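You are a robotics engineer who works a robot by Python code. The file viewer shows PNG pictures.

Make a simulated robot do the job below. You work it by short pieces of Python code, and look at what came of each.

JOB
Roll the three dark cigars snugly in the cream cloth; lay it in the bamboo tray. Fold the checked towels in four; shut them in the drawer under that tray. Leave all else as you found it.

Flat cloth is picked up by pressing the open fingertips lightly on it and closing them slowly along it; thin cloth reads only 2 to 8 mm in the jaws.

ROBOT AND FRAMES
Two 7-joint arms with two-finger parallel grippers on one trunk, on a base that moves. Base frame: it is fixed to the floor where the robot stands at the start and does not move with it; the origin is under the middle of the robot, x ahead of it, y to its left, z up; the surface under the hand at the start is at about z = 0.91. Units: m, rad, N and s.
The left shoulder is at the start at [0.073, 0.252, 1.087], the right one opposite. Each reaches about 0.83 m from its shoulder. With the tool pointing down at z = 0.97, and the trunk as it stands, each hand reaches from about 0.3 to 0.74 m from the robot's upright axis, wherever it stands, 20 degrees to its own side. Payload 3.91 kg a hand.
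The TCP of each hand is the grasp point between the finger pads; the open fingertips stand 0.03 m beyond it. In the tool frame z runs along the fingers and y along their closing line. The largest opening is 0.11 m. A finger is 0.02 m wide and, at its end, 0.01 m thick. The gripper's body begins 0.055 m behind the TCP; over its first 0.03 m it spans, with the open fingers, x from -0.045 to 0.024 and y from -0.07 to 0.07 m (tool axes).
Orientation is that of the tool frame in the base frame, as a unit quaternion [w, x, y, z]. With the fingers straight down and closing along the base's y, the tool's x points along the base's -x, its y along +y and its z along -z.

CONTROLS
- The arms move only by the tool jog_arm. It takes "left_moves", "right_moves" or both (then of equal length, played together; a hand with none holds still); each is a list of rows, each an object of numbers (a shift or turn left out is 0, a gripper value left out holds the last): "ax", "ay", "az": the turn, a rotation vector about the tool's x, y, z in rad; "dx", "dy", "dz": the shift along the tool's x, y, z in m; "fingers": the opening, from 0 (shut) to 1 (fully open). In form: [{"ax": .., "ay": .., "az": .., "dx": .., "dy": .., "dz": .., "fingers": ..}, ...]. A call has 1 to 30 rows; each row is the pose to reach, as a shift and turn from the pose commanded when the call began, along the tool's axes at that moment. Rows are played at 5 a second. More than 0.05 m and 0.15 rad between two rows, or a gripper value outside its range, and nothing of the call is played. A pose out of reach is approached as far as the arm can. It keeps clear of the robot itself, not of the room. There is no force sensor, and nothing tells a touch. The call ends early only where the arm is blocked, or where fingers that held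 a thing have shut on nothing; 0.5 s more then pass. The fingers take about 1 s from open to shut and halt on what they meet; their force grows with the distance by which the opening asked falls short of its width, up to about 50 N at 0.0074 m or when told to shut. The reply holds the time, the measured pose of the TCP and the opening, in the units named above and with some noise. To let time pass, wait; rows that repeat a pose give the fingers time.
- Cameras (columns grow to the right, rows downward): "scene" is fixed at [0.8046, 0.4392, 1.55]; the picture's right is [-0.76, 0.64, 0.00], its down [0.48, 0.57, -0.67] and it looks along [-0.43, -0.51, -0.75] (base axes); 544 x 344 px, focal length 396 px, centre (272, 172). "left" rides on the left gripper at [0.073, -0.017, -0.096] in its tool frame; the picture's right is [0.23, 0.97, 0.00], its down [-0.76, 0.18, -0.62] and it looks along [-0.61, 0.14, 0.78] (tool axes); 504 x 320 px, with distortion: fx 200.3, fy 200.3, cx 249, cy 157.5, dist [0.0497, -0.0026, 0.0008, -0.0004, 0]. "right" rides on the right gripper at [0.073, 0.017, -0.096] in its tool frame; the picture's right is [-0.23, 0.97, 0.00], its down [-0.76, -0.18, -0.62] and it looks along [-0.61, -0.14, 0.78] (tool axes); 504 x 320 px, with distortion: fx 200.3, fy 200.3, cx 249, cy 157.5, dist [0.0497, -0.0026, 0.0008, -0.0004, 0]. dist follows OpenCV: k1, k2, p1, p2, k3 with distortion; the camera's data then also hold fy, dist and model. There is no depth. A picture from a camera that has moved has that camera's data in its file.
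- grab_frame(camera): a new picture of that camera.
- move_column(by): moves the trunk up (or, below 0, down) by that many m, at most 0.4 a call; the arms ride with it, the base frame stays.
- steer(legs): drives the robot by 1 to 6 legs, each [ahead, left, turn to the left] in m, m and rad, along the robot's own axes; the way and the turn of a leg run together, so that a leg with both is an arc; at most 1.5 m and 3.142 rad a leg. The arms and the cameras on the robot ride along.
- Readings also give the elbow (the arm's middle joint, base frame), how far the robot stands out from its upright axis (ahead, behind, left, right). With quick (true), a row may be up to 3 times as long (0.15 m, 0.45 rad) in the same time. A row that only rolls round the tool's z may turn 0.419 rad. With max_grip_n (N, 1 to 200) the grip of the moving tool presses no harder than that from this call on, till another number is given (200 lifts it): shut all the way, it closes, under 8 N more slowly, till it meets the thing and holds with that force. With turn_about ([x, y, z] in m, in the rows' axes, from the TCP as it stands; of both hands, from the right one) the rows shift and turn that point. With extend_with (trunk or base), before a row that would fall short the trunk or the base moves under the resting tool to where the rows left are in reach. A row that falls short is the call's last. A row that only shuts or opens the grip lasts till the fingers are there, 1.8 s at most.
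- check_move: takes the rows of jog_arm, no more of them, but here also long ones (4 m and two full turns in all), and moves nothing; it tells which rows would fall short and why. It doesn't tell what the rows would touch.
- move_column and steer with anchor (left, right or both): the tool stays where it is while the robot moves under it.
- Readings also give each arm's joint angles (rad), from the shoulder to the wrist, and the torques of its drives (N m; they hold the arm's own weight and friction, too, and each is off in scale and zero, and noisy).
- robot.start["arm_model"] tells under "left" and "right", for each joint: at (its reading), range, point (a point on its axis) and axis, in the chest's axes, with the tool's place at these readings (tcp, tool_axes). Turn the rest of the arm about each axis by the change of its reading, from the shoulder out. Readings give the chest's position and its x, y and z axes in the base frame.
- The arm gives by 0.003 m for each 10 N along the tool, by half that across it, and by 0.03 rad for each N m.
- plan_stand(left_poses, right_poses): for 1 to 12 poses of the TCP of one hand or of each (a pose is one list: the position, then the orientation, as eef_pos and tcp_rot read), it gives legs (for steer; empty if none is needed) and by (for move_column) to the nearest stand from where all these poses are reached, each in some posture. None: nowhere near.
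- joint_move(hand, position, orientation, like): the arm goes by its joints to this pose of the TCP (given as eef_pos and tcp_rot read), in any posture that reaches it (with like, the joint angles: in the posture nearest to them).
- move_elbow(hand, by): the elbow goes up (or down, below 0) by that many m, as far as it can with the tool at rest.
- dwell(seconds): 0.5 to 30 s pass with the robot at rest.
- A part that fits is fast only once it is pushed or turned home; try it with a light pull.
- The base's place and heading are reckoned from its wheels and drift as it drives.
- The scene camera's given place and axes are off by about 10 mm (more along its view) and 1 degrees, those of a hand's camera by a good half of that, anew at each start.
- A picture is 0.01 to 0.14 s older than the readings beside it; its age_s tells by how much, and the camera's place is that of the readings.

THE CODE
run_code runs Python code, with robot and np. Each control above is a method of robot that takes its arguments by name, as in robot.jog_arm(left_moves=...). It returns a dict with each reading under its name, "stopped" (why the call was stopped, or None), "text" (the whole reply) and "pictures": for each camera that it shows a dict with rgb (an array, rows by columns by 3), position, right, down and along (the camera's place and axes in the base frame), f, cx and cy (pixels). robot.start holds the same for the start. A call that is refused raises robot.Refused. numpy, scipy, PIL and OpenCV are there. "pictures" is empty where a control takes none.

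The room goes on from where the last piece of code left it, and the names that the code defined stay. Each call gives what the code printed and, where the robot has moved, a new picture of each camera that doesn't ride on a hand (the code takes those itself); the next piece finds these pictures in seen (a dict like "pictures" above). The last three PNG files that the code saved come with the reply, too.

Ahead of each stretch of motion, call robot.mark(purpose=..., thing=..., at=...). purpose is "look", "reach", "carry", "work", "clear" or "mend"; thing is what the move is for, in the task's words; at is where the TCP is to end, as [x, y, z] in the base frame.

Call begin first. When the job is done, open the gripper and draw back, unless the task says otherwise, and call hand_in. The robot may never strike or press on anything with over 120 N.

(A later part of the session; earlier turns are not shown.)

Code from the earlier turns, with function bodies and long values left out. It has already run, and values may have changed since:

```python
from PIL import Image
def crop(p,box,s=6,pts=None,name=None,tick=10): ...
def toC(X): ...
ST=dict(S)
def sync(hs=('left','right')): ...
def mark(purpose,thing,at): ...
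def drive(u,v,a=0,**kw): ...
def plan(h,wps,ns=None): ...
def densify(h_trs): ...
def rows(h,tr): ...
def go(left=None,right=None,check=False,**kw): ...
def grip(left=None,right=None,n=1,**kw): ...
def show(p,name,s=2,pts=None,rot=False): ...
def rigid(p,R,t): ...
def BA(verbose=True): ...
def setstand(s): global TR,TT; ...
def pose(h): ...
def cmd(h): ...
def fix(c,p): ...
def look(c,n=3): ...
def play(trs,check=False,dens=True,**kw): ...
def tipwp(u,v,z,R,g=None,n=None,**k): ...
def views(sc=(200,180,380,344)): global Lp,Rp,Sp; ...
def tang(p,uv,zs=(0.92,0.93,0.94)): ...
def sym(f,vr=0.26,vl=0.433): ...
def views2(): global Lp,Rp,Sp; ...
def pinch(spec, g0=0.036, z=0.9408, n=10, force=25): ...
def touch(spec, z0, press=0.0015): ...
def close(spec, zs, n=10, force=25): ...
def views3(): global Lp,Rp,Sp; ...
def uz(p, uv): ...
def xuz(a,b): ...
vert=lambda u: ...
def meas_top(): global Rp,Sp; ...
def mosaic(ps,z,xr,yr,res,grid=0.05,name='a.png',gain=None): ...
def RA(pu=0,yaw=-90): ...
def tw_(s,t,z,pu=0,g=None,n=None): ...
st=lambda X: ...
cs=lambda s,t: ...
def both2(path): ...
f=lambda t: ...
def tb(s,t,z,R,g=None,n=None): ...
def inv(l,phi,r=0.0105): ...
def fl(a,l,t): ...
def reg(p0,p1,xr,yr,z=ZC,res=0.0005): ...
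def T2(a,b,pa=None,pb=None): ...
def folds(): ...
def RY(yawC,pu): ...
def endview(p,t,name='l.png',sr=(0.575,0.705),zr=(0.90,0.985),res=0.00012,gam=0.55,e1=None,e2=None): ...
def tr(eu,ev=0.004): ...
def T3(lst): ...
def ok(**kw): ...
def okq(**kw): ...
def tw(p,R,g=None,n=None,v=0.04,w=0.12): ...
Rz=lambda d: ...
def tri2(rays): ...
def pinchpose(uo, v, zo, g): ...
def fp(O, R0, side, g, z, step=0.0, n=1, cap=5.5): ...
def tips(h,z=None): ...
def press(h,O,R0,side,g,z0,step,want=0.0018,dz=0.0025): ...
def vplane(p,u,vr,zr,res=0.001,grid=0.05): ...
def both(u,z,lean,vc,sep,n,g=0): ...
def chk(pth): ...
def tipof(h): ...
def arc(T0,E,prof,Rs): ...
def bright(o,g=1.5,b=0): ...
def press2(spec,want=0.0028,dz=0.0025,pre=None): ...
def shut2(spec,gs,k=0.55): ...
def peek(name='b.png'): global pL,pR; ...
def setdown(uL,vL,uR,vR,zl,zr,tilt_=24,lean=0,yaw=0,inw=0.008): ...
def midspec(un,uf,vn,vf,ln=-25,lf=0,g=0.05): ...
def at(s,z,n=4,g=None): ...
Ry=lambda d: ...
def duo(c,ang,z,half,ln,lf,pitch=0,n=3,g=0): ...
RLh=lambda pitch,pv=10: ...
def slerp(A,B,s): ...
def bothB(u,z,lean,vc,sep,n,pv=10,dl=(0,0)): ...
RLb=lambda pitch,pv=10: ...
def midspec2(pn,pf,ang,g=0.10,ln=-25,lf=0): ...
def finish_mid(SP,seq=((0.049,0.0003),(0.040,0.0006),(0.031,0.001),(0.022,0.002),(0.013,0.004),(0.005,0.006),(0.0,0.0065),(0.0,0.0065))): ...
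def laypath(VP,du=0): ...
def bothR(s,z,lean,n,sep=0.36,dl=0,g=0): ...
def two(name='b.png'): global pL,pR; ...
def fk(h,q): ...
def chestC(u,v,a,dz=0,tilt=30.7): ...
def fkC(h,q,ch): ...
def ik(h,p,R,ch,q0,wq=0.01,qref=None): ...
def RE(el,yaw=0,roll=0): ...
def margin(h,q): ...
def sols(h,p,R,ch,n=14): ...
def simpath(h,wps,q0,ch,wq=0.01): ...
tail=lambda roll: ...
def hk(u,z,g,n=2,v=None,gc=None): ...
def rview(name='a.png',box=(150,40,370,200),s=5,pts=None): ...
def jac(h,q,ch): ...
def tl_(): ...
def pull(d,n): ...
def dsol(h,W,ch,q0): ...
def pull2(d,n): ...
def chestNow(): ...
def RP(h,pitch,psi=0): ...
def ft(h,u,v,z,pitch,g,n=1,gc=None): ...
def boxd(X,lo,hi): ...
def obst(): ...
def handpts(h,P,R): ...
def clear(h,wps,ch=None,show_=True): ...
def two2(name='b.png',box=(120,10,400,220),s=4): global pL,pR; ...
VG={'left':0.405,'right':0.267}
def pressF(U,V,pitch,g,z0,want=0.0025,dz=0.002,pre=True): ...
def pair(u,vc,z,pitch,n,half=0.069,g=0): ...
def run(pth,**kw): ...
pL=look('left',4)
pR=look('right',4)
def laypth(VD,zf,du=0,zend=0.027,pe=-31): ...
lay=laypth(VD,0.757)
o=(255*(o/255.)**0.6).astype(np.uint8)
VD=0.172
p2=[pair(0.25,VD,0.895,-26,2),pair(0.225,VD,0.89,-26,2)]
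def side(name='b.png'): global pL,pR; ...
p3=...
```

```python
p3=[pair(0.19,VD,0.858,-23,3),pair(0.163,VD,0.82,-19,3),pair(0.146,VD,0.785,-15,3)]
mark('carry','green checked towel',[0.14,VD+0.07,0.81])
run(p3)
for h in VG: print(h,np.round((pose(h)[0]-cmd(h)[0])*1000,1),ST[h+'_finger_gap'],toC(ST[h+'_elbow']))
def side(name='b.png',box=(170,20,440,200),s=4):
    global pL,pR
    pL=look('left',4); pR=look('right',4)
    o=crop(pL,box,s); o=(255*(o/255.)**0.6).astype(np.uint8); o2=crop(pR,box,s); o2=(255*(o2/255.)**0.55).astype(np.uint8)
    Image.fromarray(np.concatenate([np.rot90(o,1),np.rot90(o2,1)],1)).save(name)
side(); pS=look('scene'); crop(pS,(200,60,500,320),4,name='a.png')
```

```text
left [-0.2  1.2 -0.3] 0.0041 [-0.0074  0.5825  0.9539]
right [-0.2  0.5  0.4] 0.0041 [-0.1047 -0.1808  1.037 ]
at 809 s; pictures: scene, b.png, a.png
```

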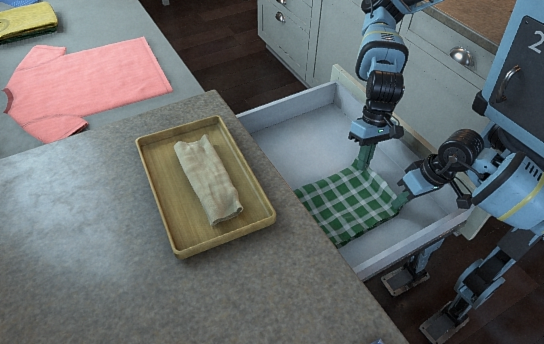

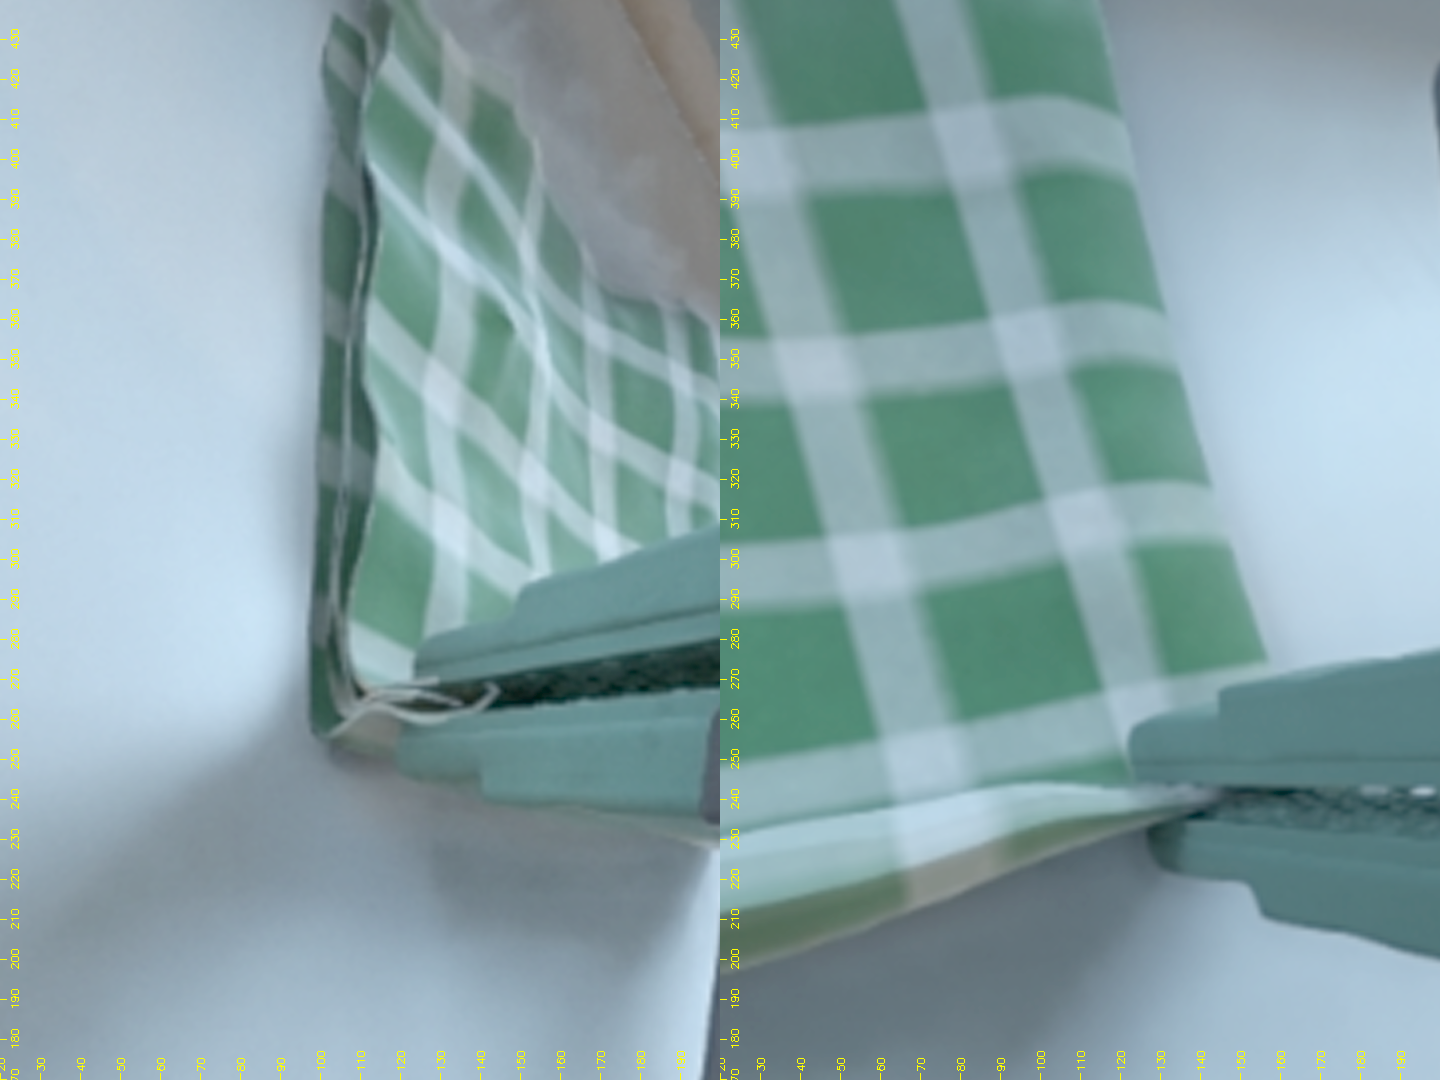

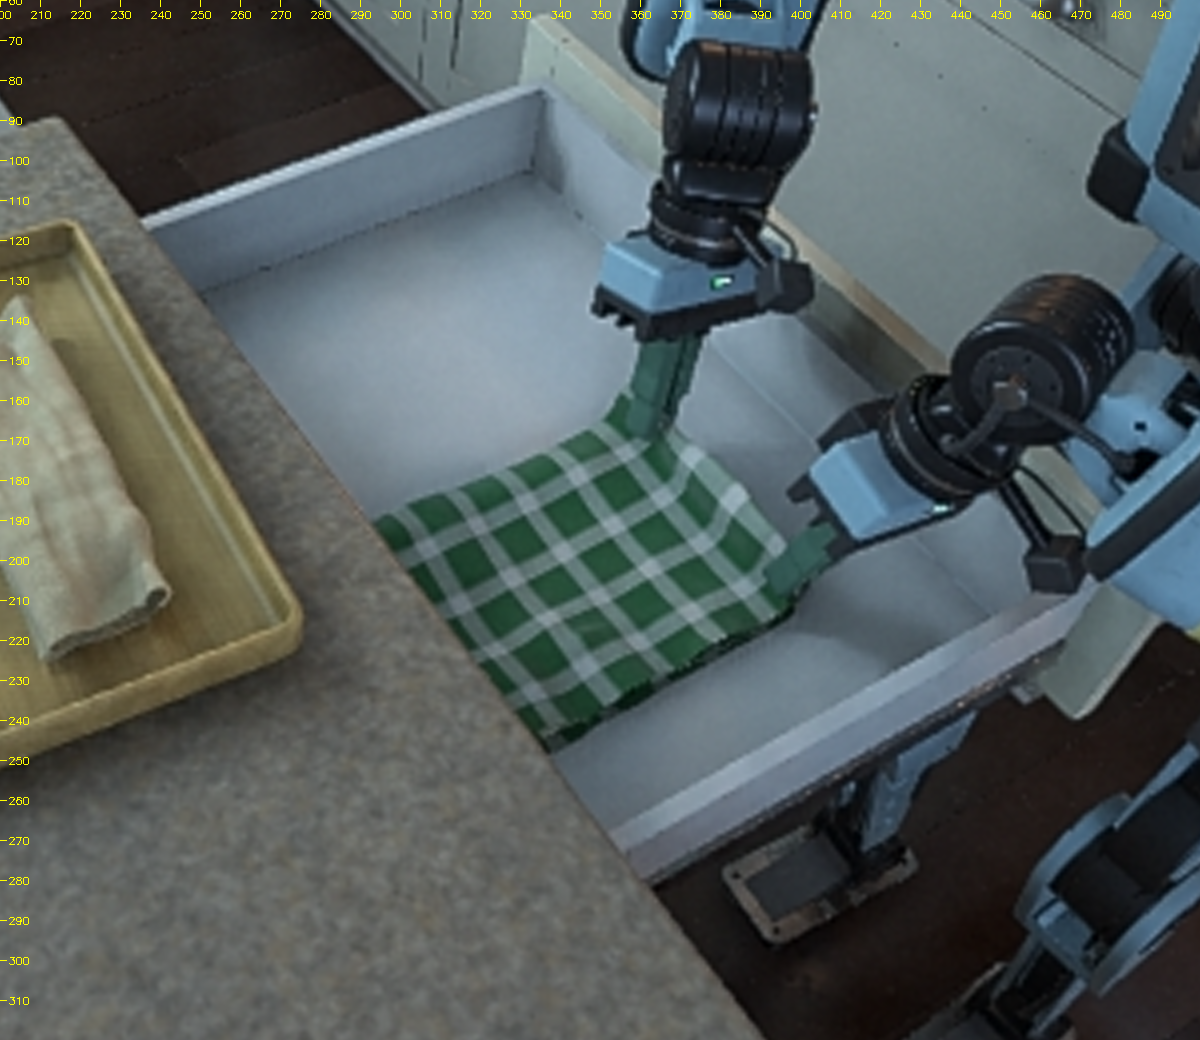

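```python
mark('clear','green checked towel',[0.3,VD+0.07,1.0])
rel=[pair(0.141,VD,0.789,-15,2,g=0.026),pair(0.130,VD,0.812,-15,2,g=0.048),pair(0.15,VD,0.865,-16,2,g=0.06),pair(0.27,VD+0.04,0.96,-18,4,g=0.08)]
print(chk(rel)); clear('left',[a for a,b in rel]); clear('right',[b for a,b in rel])
run(rel)
side(box=(60,0,440,200),s=3); mosaic([pL,pR],0.762,(0.04,0.45),(0.0,0.36),0.0006,0.02,'a.png',gain=[1.3,1.6])
```

```text
OK
left 10 {('front', 'hand'): (0.017, 3), ('front', 'arm'): (0.025, 0), ('sideL', 'hand'): (0.028, 0), ('sideL', 'arm'): (0.058, 0)}
right 10 {('front', 'hand'): (0.019, 3), ('front', 'arm'): (0.05, 0)}
at 812 s; pictures: scene, b.png, a.png
```

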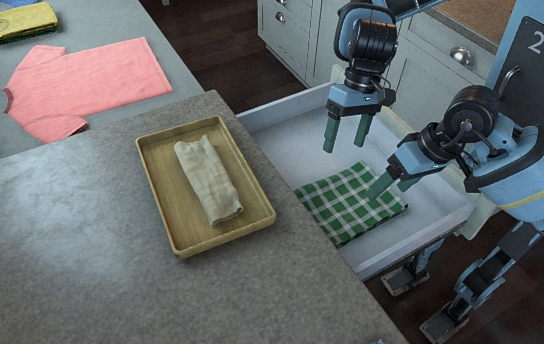

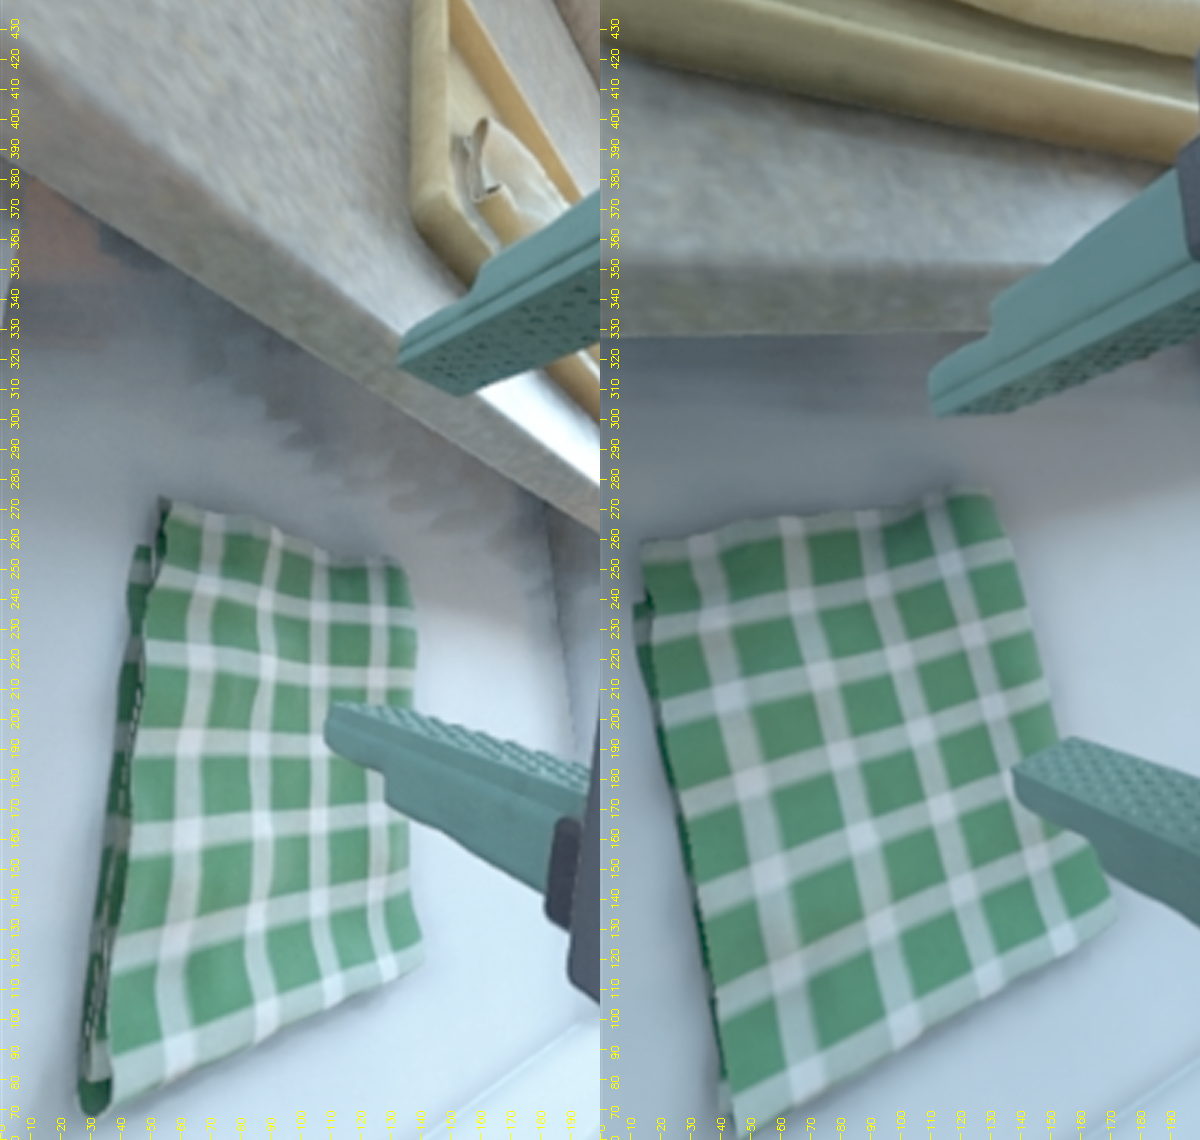

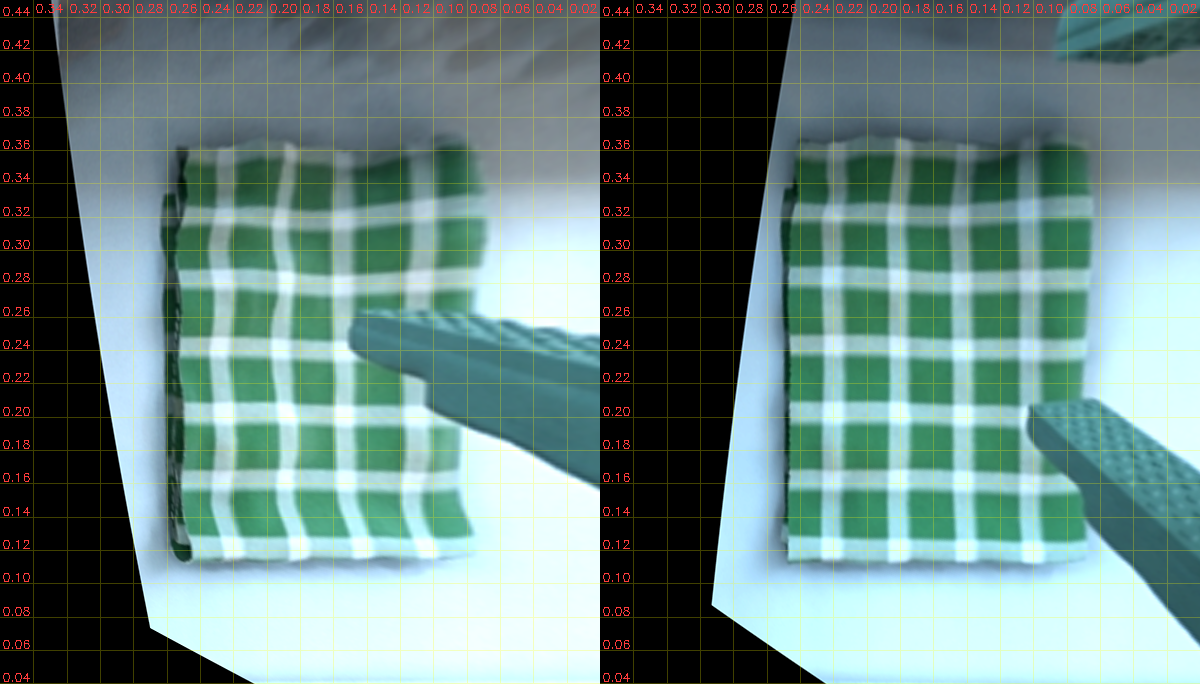

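```python
mark('reach','blue checked towel',[0.43,0.645,0.98])
drive(-0.16,0.635,0)
VB={'left':0.643,'right':0.505}
Lp=[ft('left',0.40,0.62,0.985,-16,0.09,3),ft('left',0.472,VB['left'],0.965,-14,0.095,4)]
Rp=[ft('right',0.40,0.482,0.985,-16,0.09,3),ft('right',0.472,VB['right'],0.965,-14,0.095,4)]
print(tipof('left'),tipof('right'),okq(left=Lp,right=Rp))
go(left=Lp,right=Rp)
for h in VG: print(h,np.round((pose(h)[0]-cmd(h)[0])*1000,1))
two2()
mosaic([pL,pR],0.914,(0.36,0.72),(0.43,0.73),0.0004,0.02,'a.png',gain=[1.15,1.45])
```

```text
base [-0.159   0.6341  0.0003]
[0.2899 0.5952 0.9544] [0.29   0.4566 0.9601] OK
left [-0.4  0.3  1. ]
right [ 0.3  1.1 -0.1]
at 818 s; pictures: scene, b.png, a.png
```

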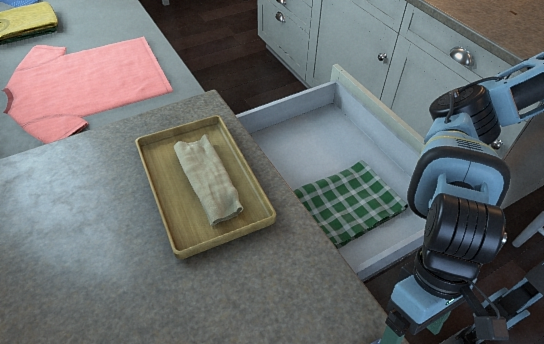

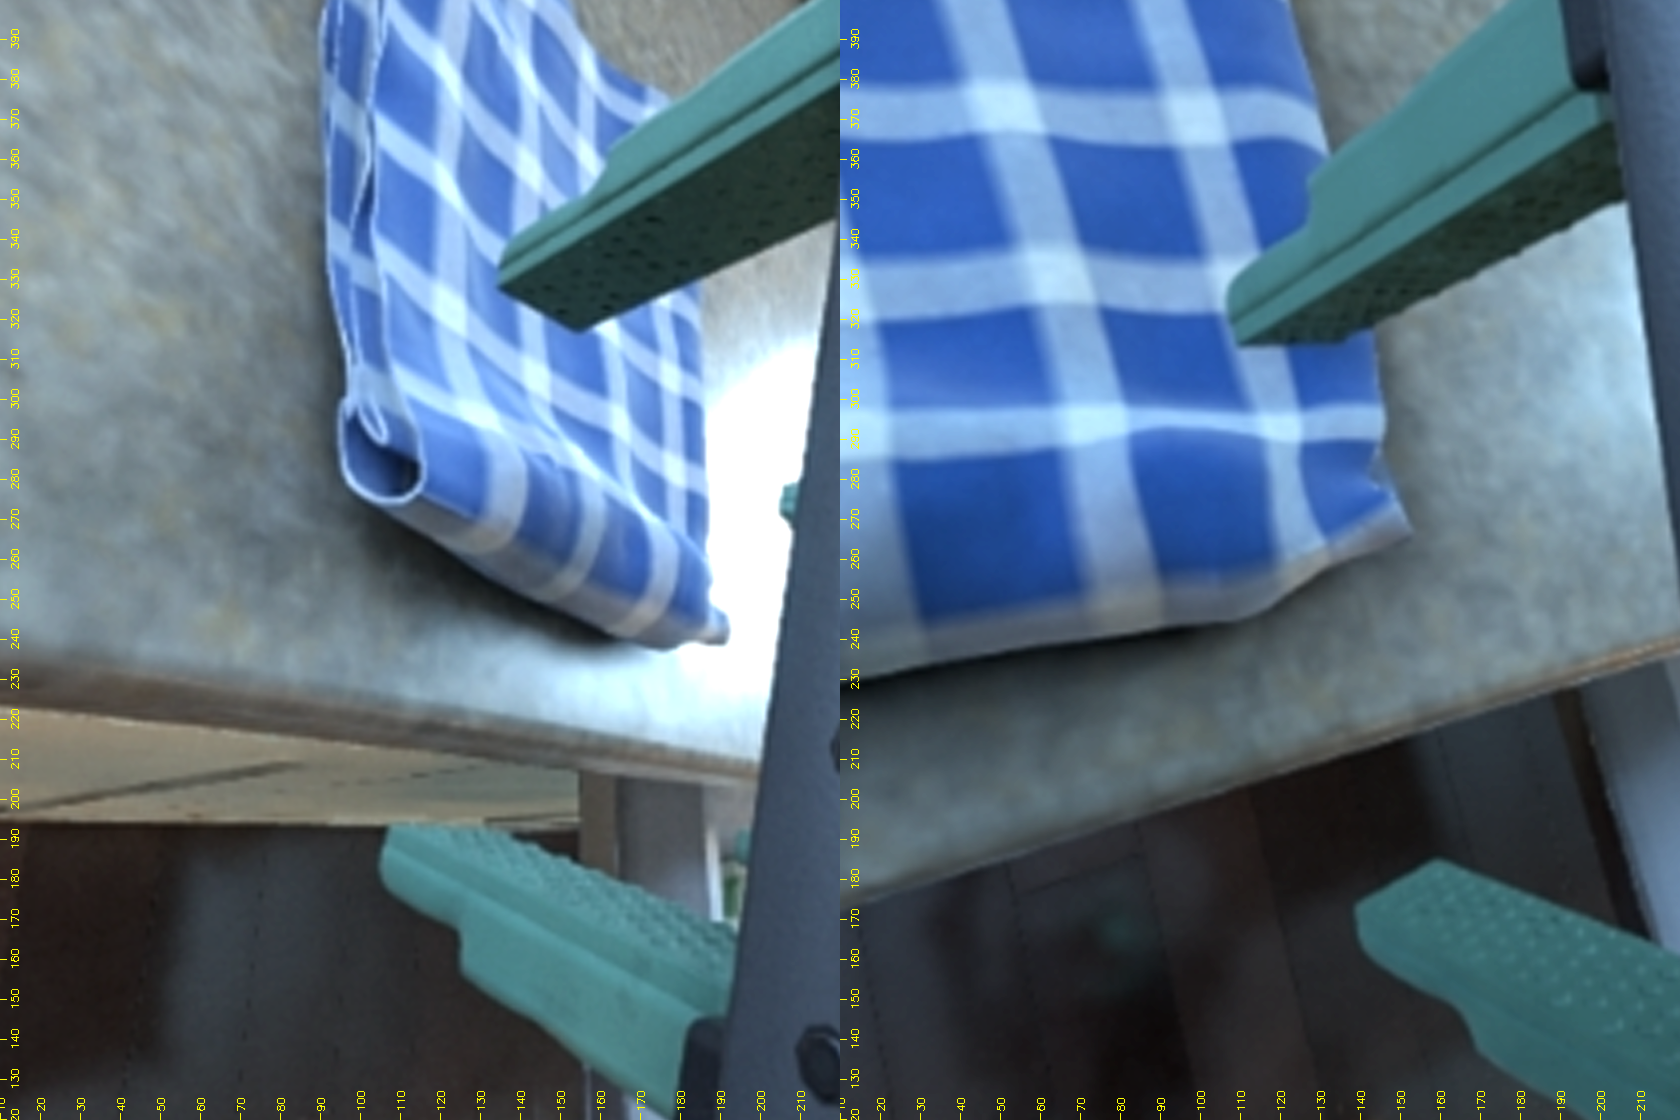

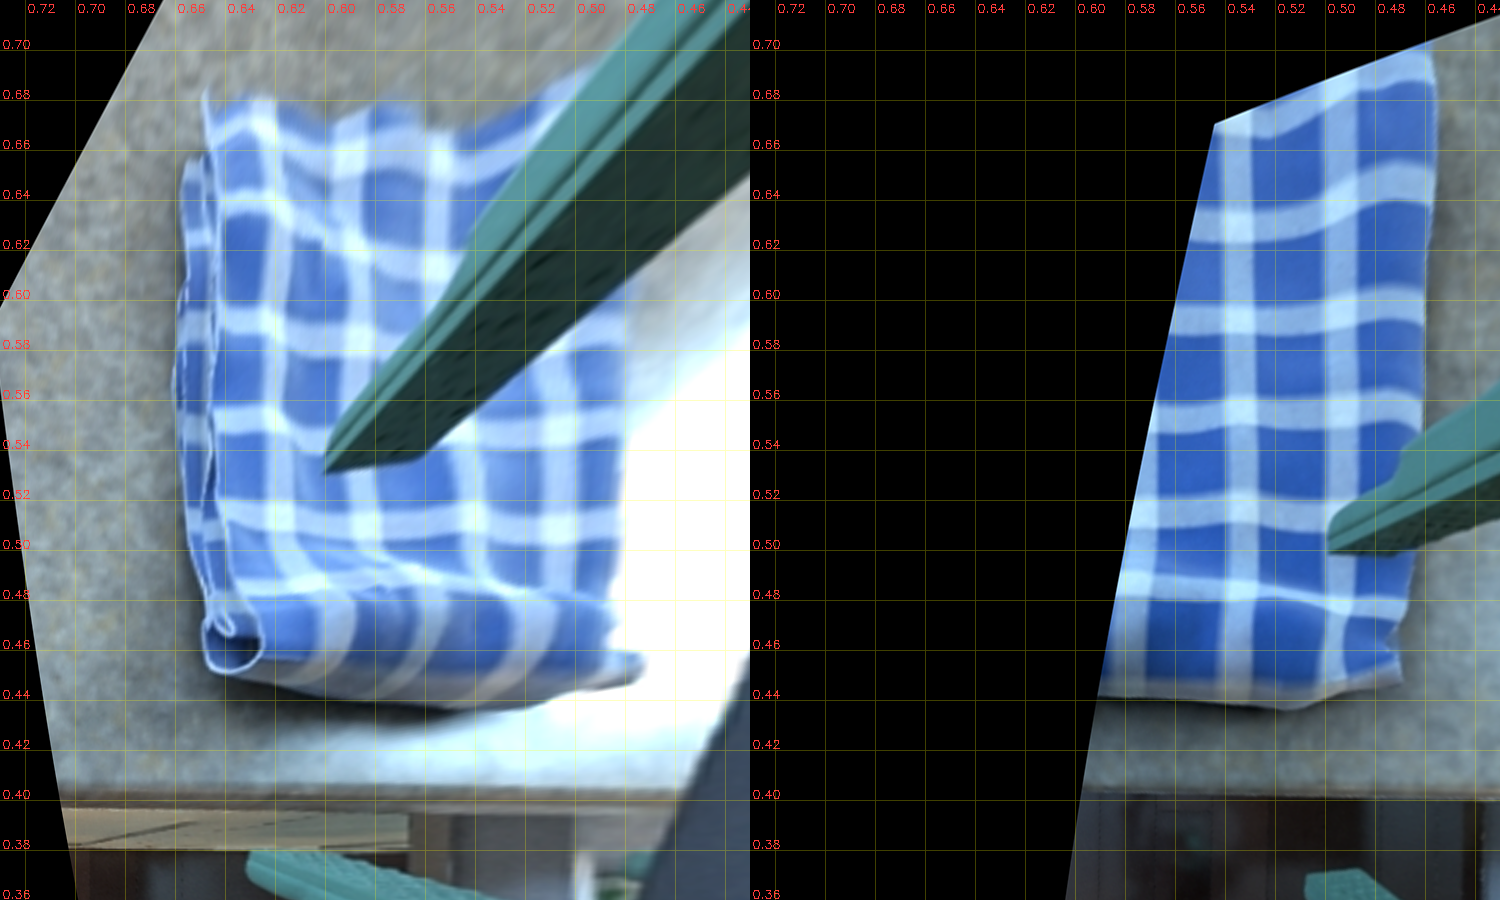

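```python
sync()
VB={'left':0.628,'right':0.493}; UB={'left':0.478,'right':0.473}
mark('work','blue checked towel (draw its fold over the edge)',[0.41,0.628,0.93])
go(**{h:[ft(h,UB[h],VB[h],0.94,-14,0.095,2)] for h in VB})
ZB=pressF(UB,VB,-14,0.095,{'left':0.9065,'right':0.9125},want=0.0021); print(ZB)
two2()
```

```text
left z 0.9065 give 2.3 [ 0.1 -1.1  2.3] [16.82, -3.9, 3.21, 5.12, 0.0, 0.22, 0.08]
right z 0.9125 give 0.7 [0.2 0.  0.7] [17.44, 1.48, 5.05, 4.52, 0.02, -0.05, 0.06]
right z 0.9105 give 2.1 [-0.   0.1  2.1] [15.18, 1.5, 3.38, 3.48, 0.22, 0.17, 0.14]
{'left': np.float64(0.9066646318829292), 'right': np.float64(0.910526524420289)}
at 821 s; pictures: scene, b.png
```

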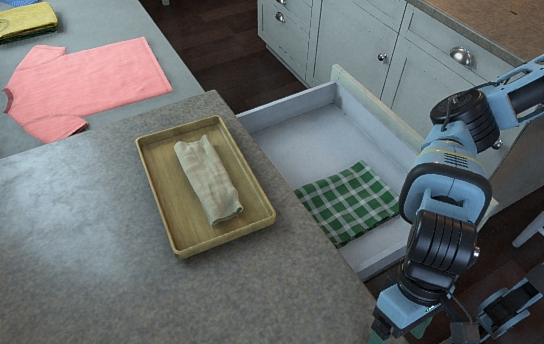

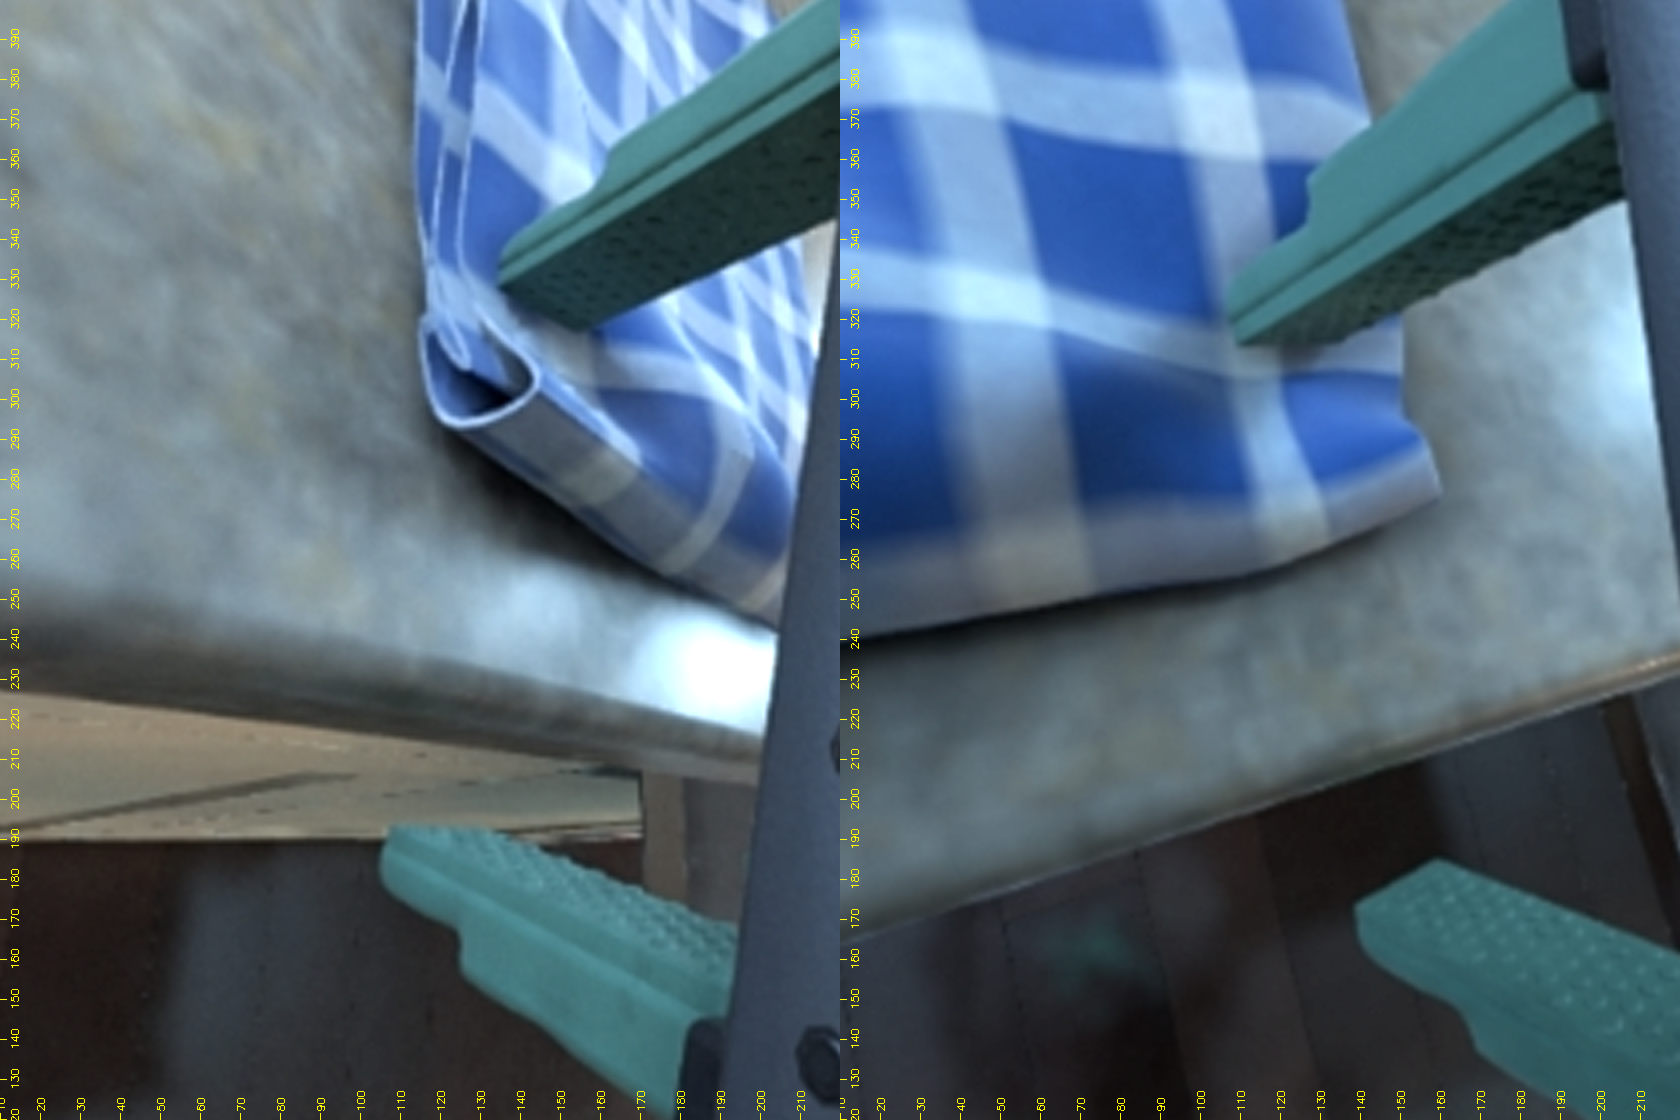

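```python
E=0.403
steps=[(0.1,-15.5,0.091,0),(0.2,-17,0.087,0),(0.3,-19,0.083,0),(0.4,-21,0.079,0),(0.5,-24,0.074,0),(0.6,-27,0.069,0),(0.7,-30,0.063,0),(0.8,-33,0.056,0),(0.88,-36,0.049,0),(0.95,-39,0.041,0),(0.985,-41,0.032,0),(1.0,-42,0.023,0.0005),(1.01,-42,0.014,0.0015)]
W={h:[ft(h,UB[h]+(E-UB[h])*s,VB[h],ZB[h]+dz,p,g,1) for s,p,g,dz in steps]+[ft(h,E-0.002,VB[h],ZB[h]+0.0035,-42,0,2,gc=0.005),ft(h,E-0.002,VB[h],ZB[h]+0.0055,-42,0,1,gc=0.005)] for h in VB}
go(**W,max_grip_n=25)
for h in VG: print(h,np.round((pose(h)[0]-cmd(h)[0])*1000,1),ST[h+'_finger_gap'])
two2()
```

```text
left [ 0.6 -0.8  0.4] 0.0101
right [ 0.2 -0.3 -0.3] 0.0087
at 825 s; pictures: scene, b.png
```

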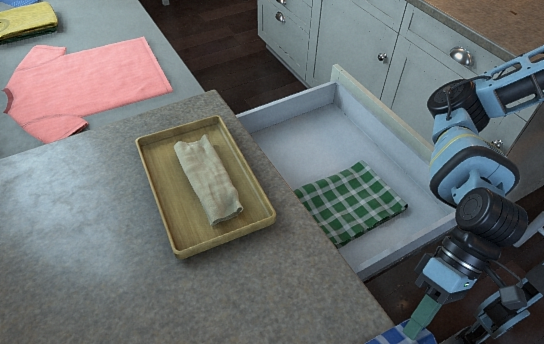

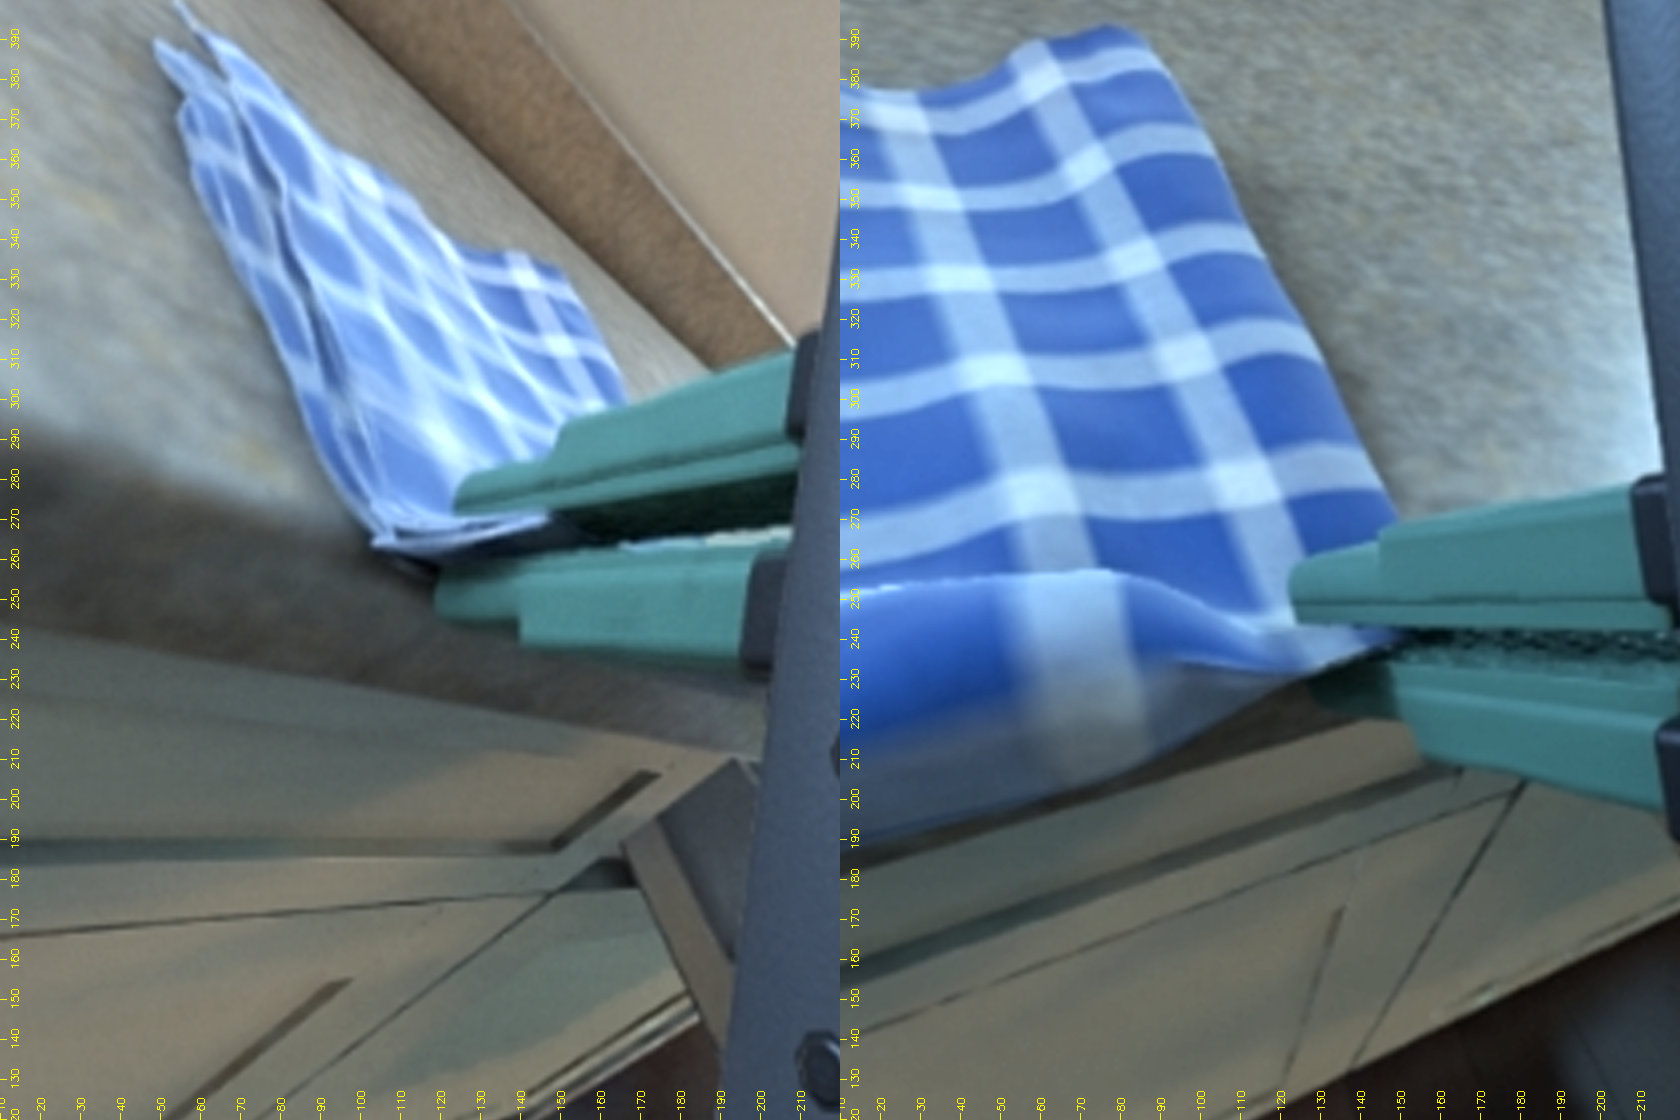

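```python
VCb=(VB['left']+VB['right'])/2; HB=(VB['left']-VB['right'])/2
up=[pair(0.405,VCb,1.0,-38,4,HB),pair(0.39,VCb-0.005,1.09,-32,3,HB),pair(0.33,VCb-0.04,1.135,-27,4,HB)]
print(chk(up))
mark('carry','blue checked towel',[0.14,0.03,0.81])
run(up); print(ST['left_finger_gap'],ST['right_finger_gap'])
time_=__import__('time'); side(box=(100,0,370,200))
```

```text
OK
0.0046 0.0038
at 829 s; pictures: scene, b.png
```

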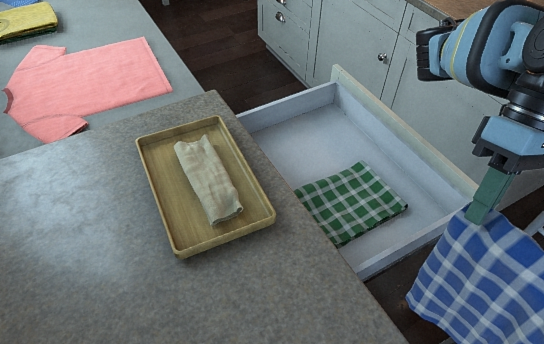

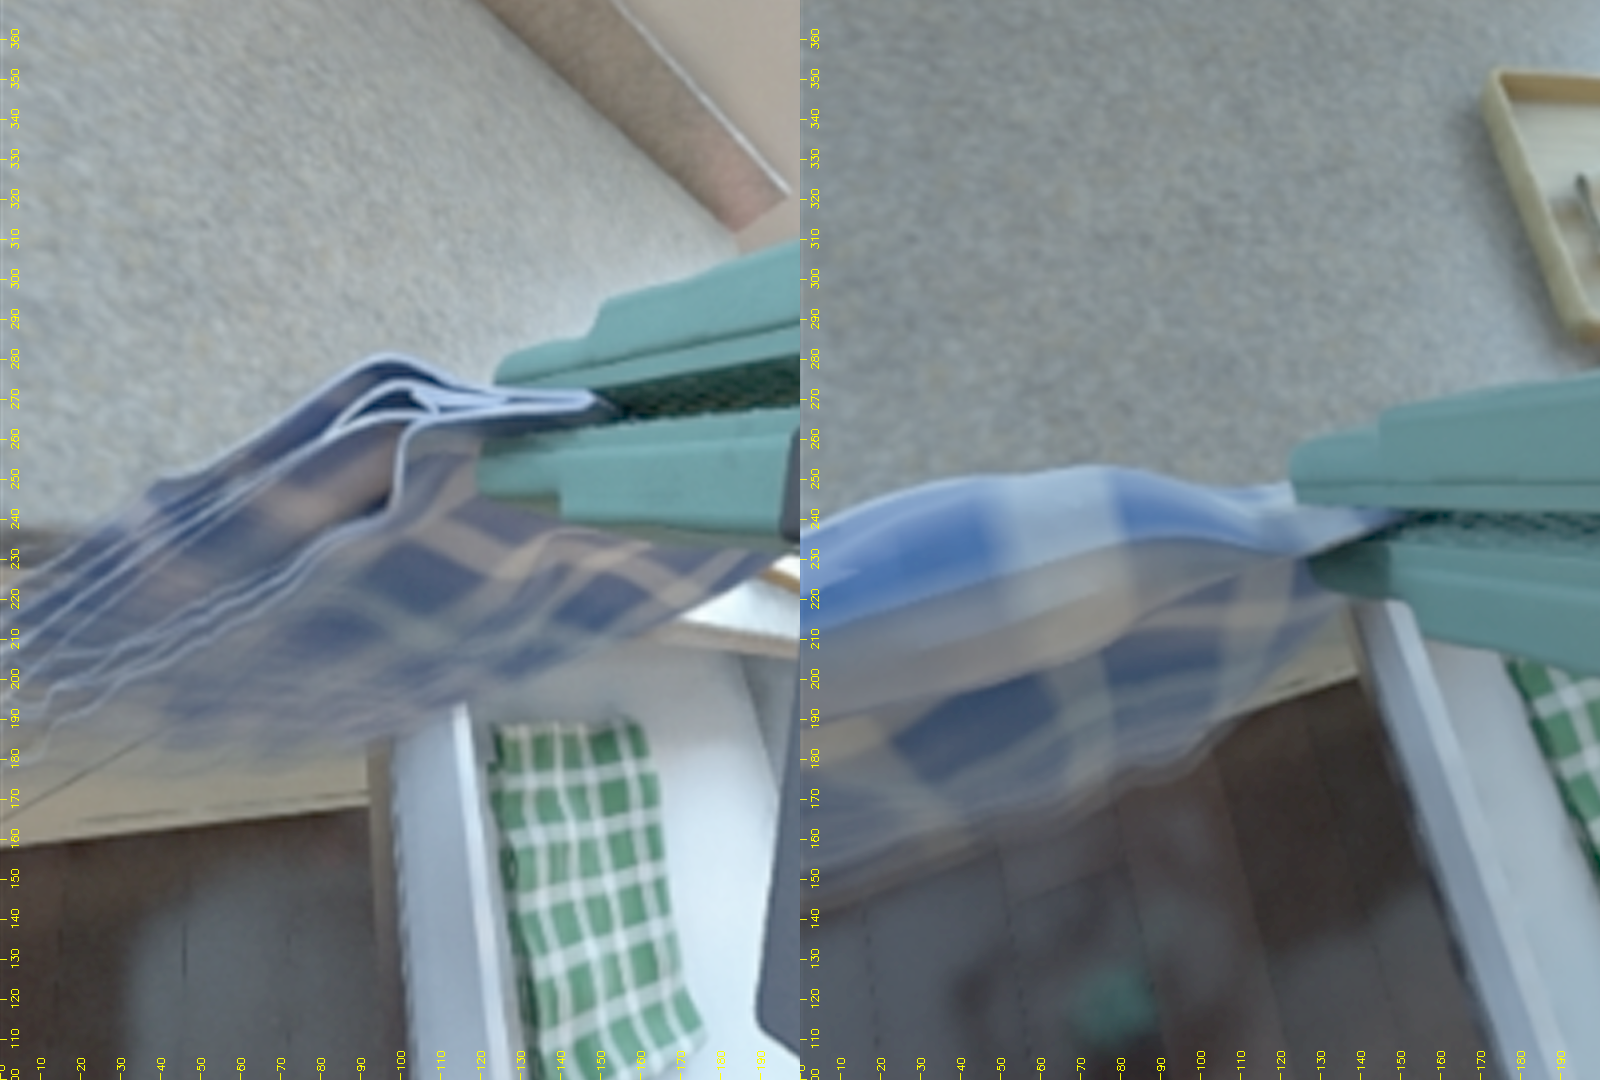

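```python
print(ST['stands out'])
r=drive(-0.178,0.115,0); print(r['stopped'],tipof('left'),tipof('right'),ST['stands out'])
VD=-0.035
def lay2(VD,zf,half,du=0):
    P=lambda u,z,p,n: pair(u+du,VD,zf+z,p,n,half)
    return [P(0.372,0.30,-25,3),P(0.378,0.232,-23,4),P(0.345,0.203,-23,3),P(0.29,0.172,-25,3),P(0.235,0.135,-25,3),P(0.195,0.098,-22,3),P(0.168,0.061,-19,3),P(0.151,0.028,-15,3)]
lay=lay2(VD,0.757,HB)
print(chk(lay)); clear('right',[b for a,b in lay]); clear('left',[a for a,b in lay])
pL=look('left'); pR=look('right'); mosaic([pL,pR],0.757,(-0.05,0.5),(-0.25,0.42),0.0008,0.05,'a.png',gain=[0.9,1.0])
```

```text
[0.5, 0.28, 0.32, 0.53]
base [-0.1804  0.1185  0.0053]
None [0.3087 0.068  1.1299] [ 0.3087 -0.0667  1.1344] [0.5, 0.28, 0.32, 0.53]
OK
right 25 {('front', 'hand'): (0.032, 24), ('front', 'arm'): (0.056, 24), ('sideR', 'hand'): (0.004, 24)}
left 25 {('front', 'hand'): (0.031, 24), ('front', 'arm'): (0.022, 24), ('sideL', 'arm'): (0.059, 24)}
at 836 s; pictures: scene, a.png
```

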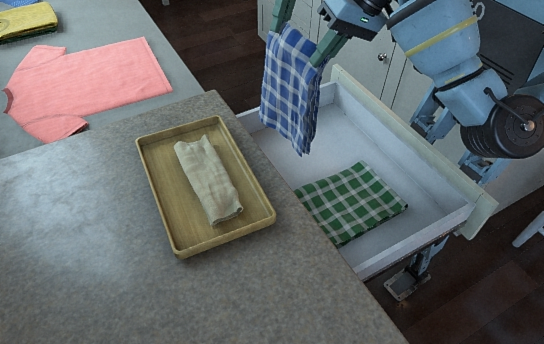

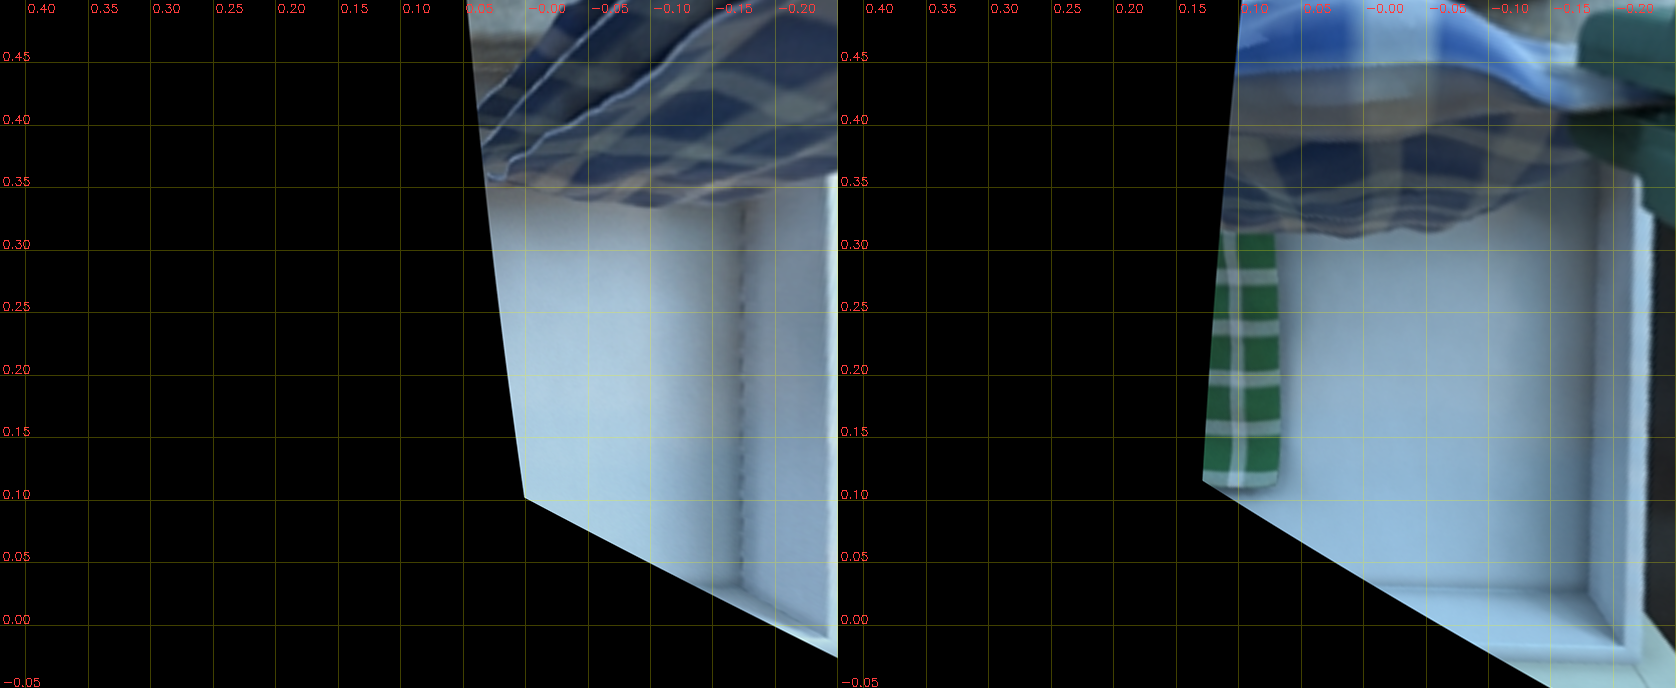

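```python
VD=-0.028
lay=lay2(VD,0.757,HB)
print(chk(lay))
mark('carry','blue checked towel',[0.14,VD+0.067,0.81])
run(lay[:5]); print(ST['left_finger_gap'],ST['right_finger_gap'])
side(box=(170,20,440,200)); mosaic([pL,pR],0.76,(0.1,0.5),(-0.2,0.16),0.0006,0.02,'a.png',gain=[1.5,1.9])
```

```text
OK
0.0046 0.0038
at 840 s; pictures: scene, b.png, a.png
```

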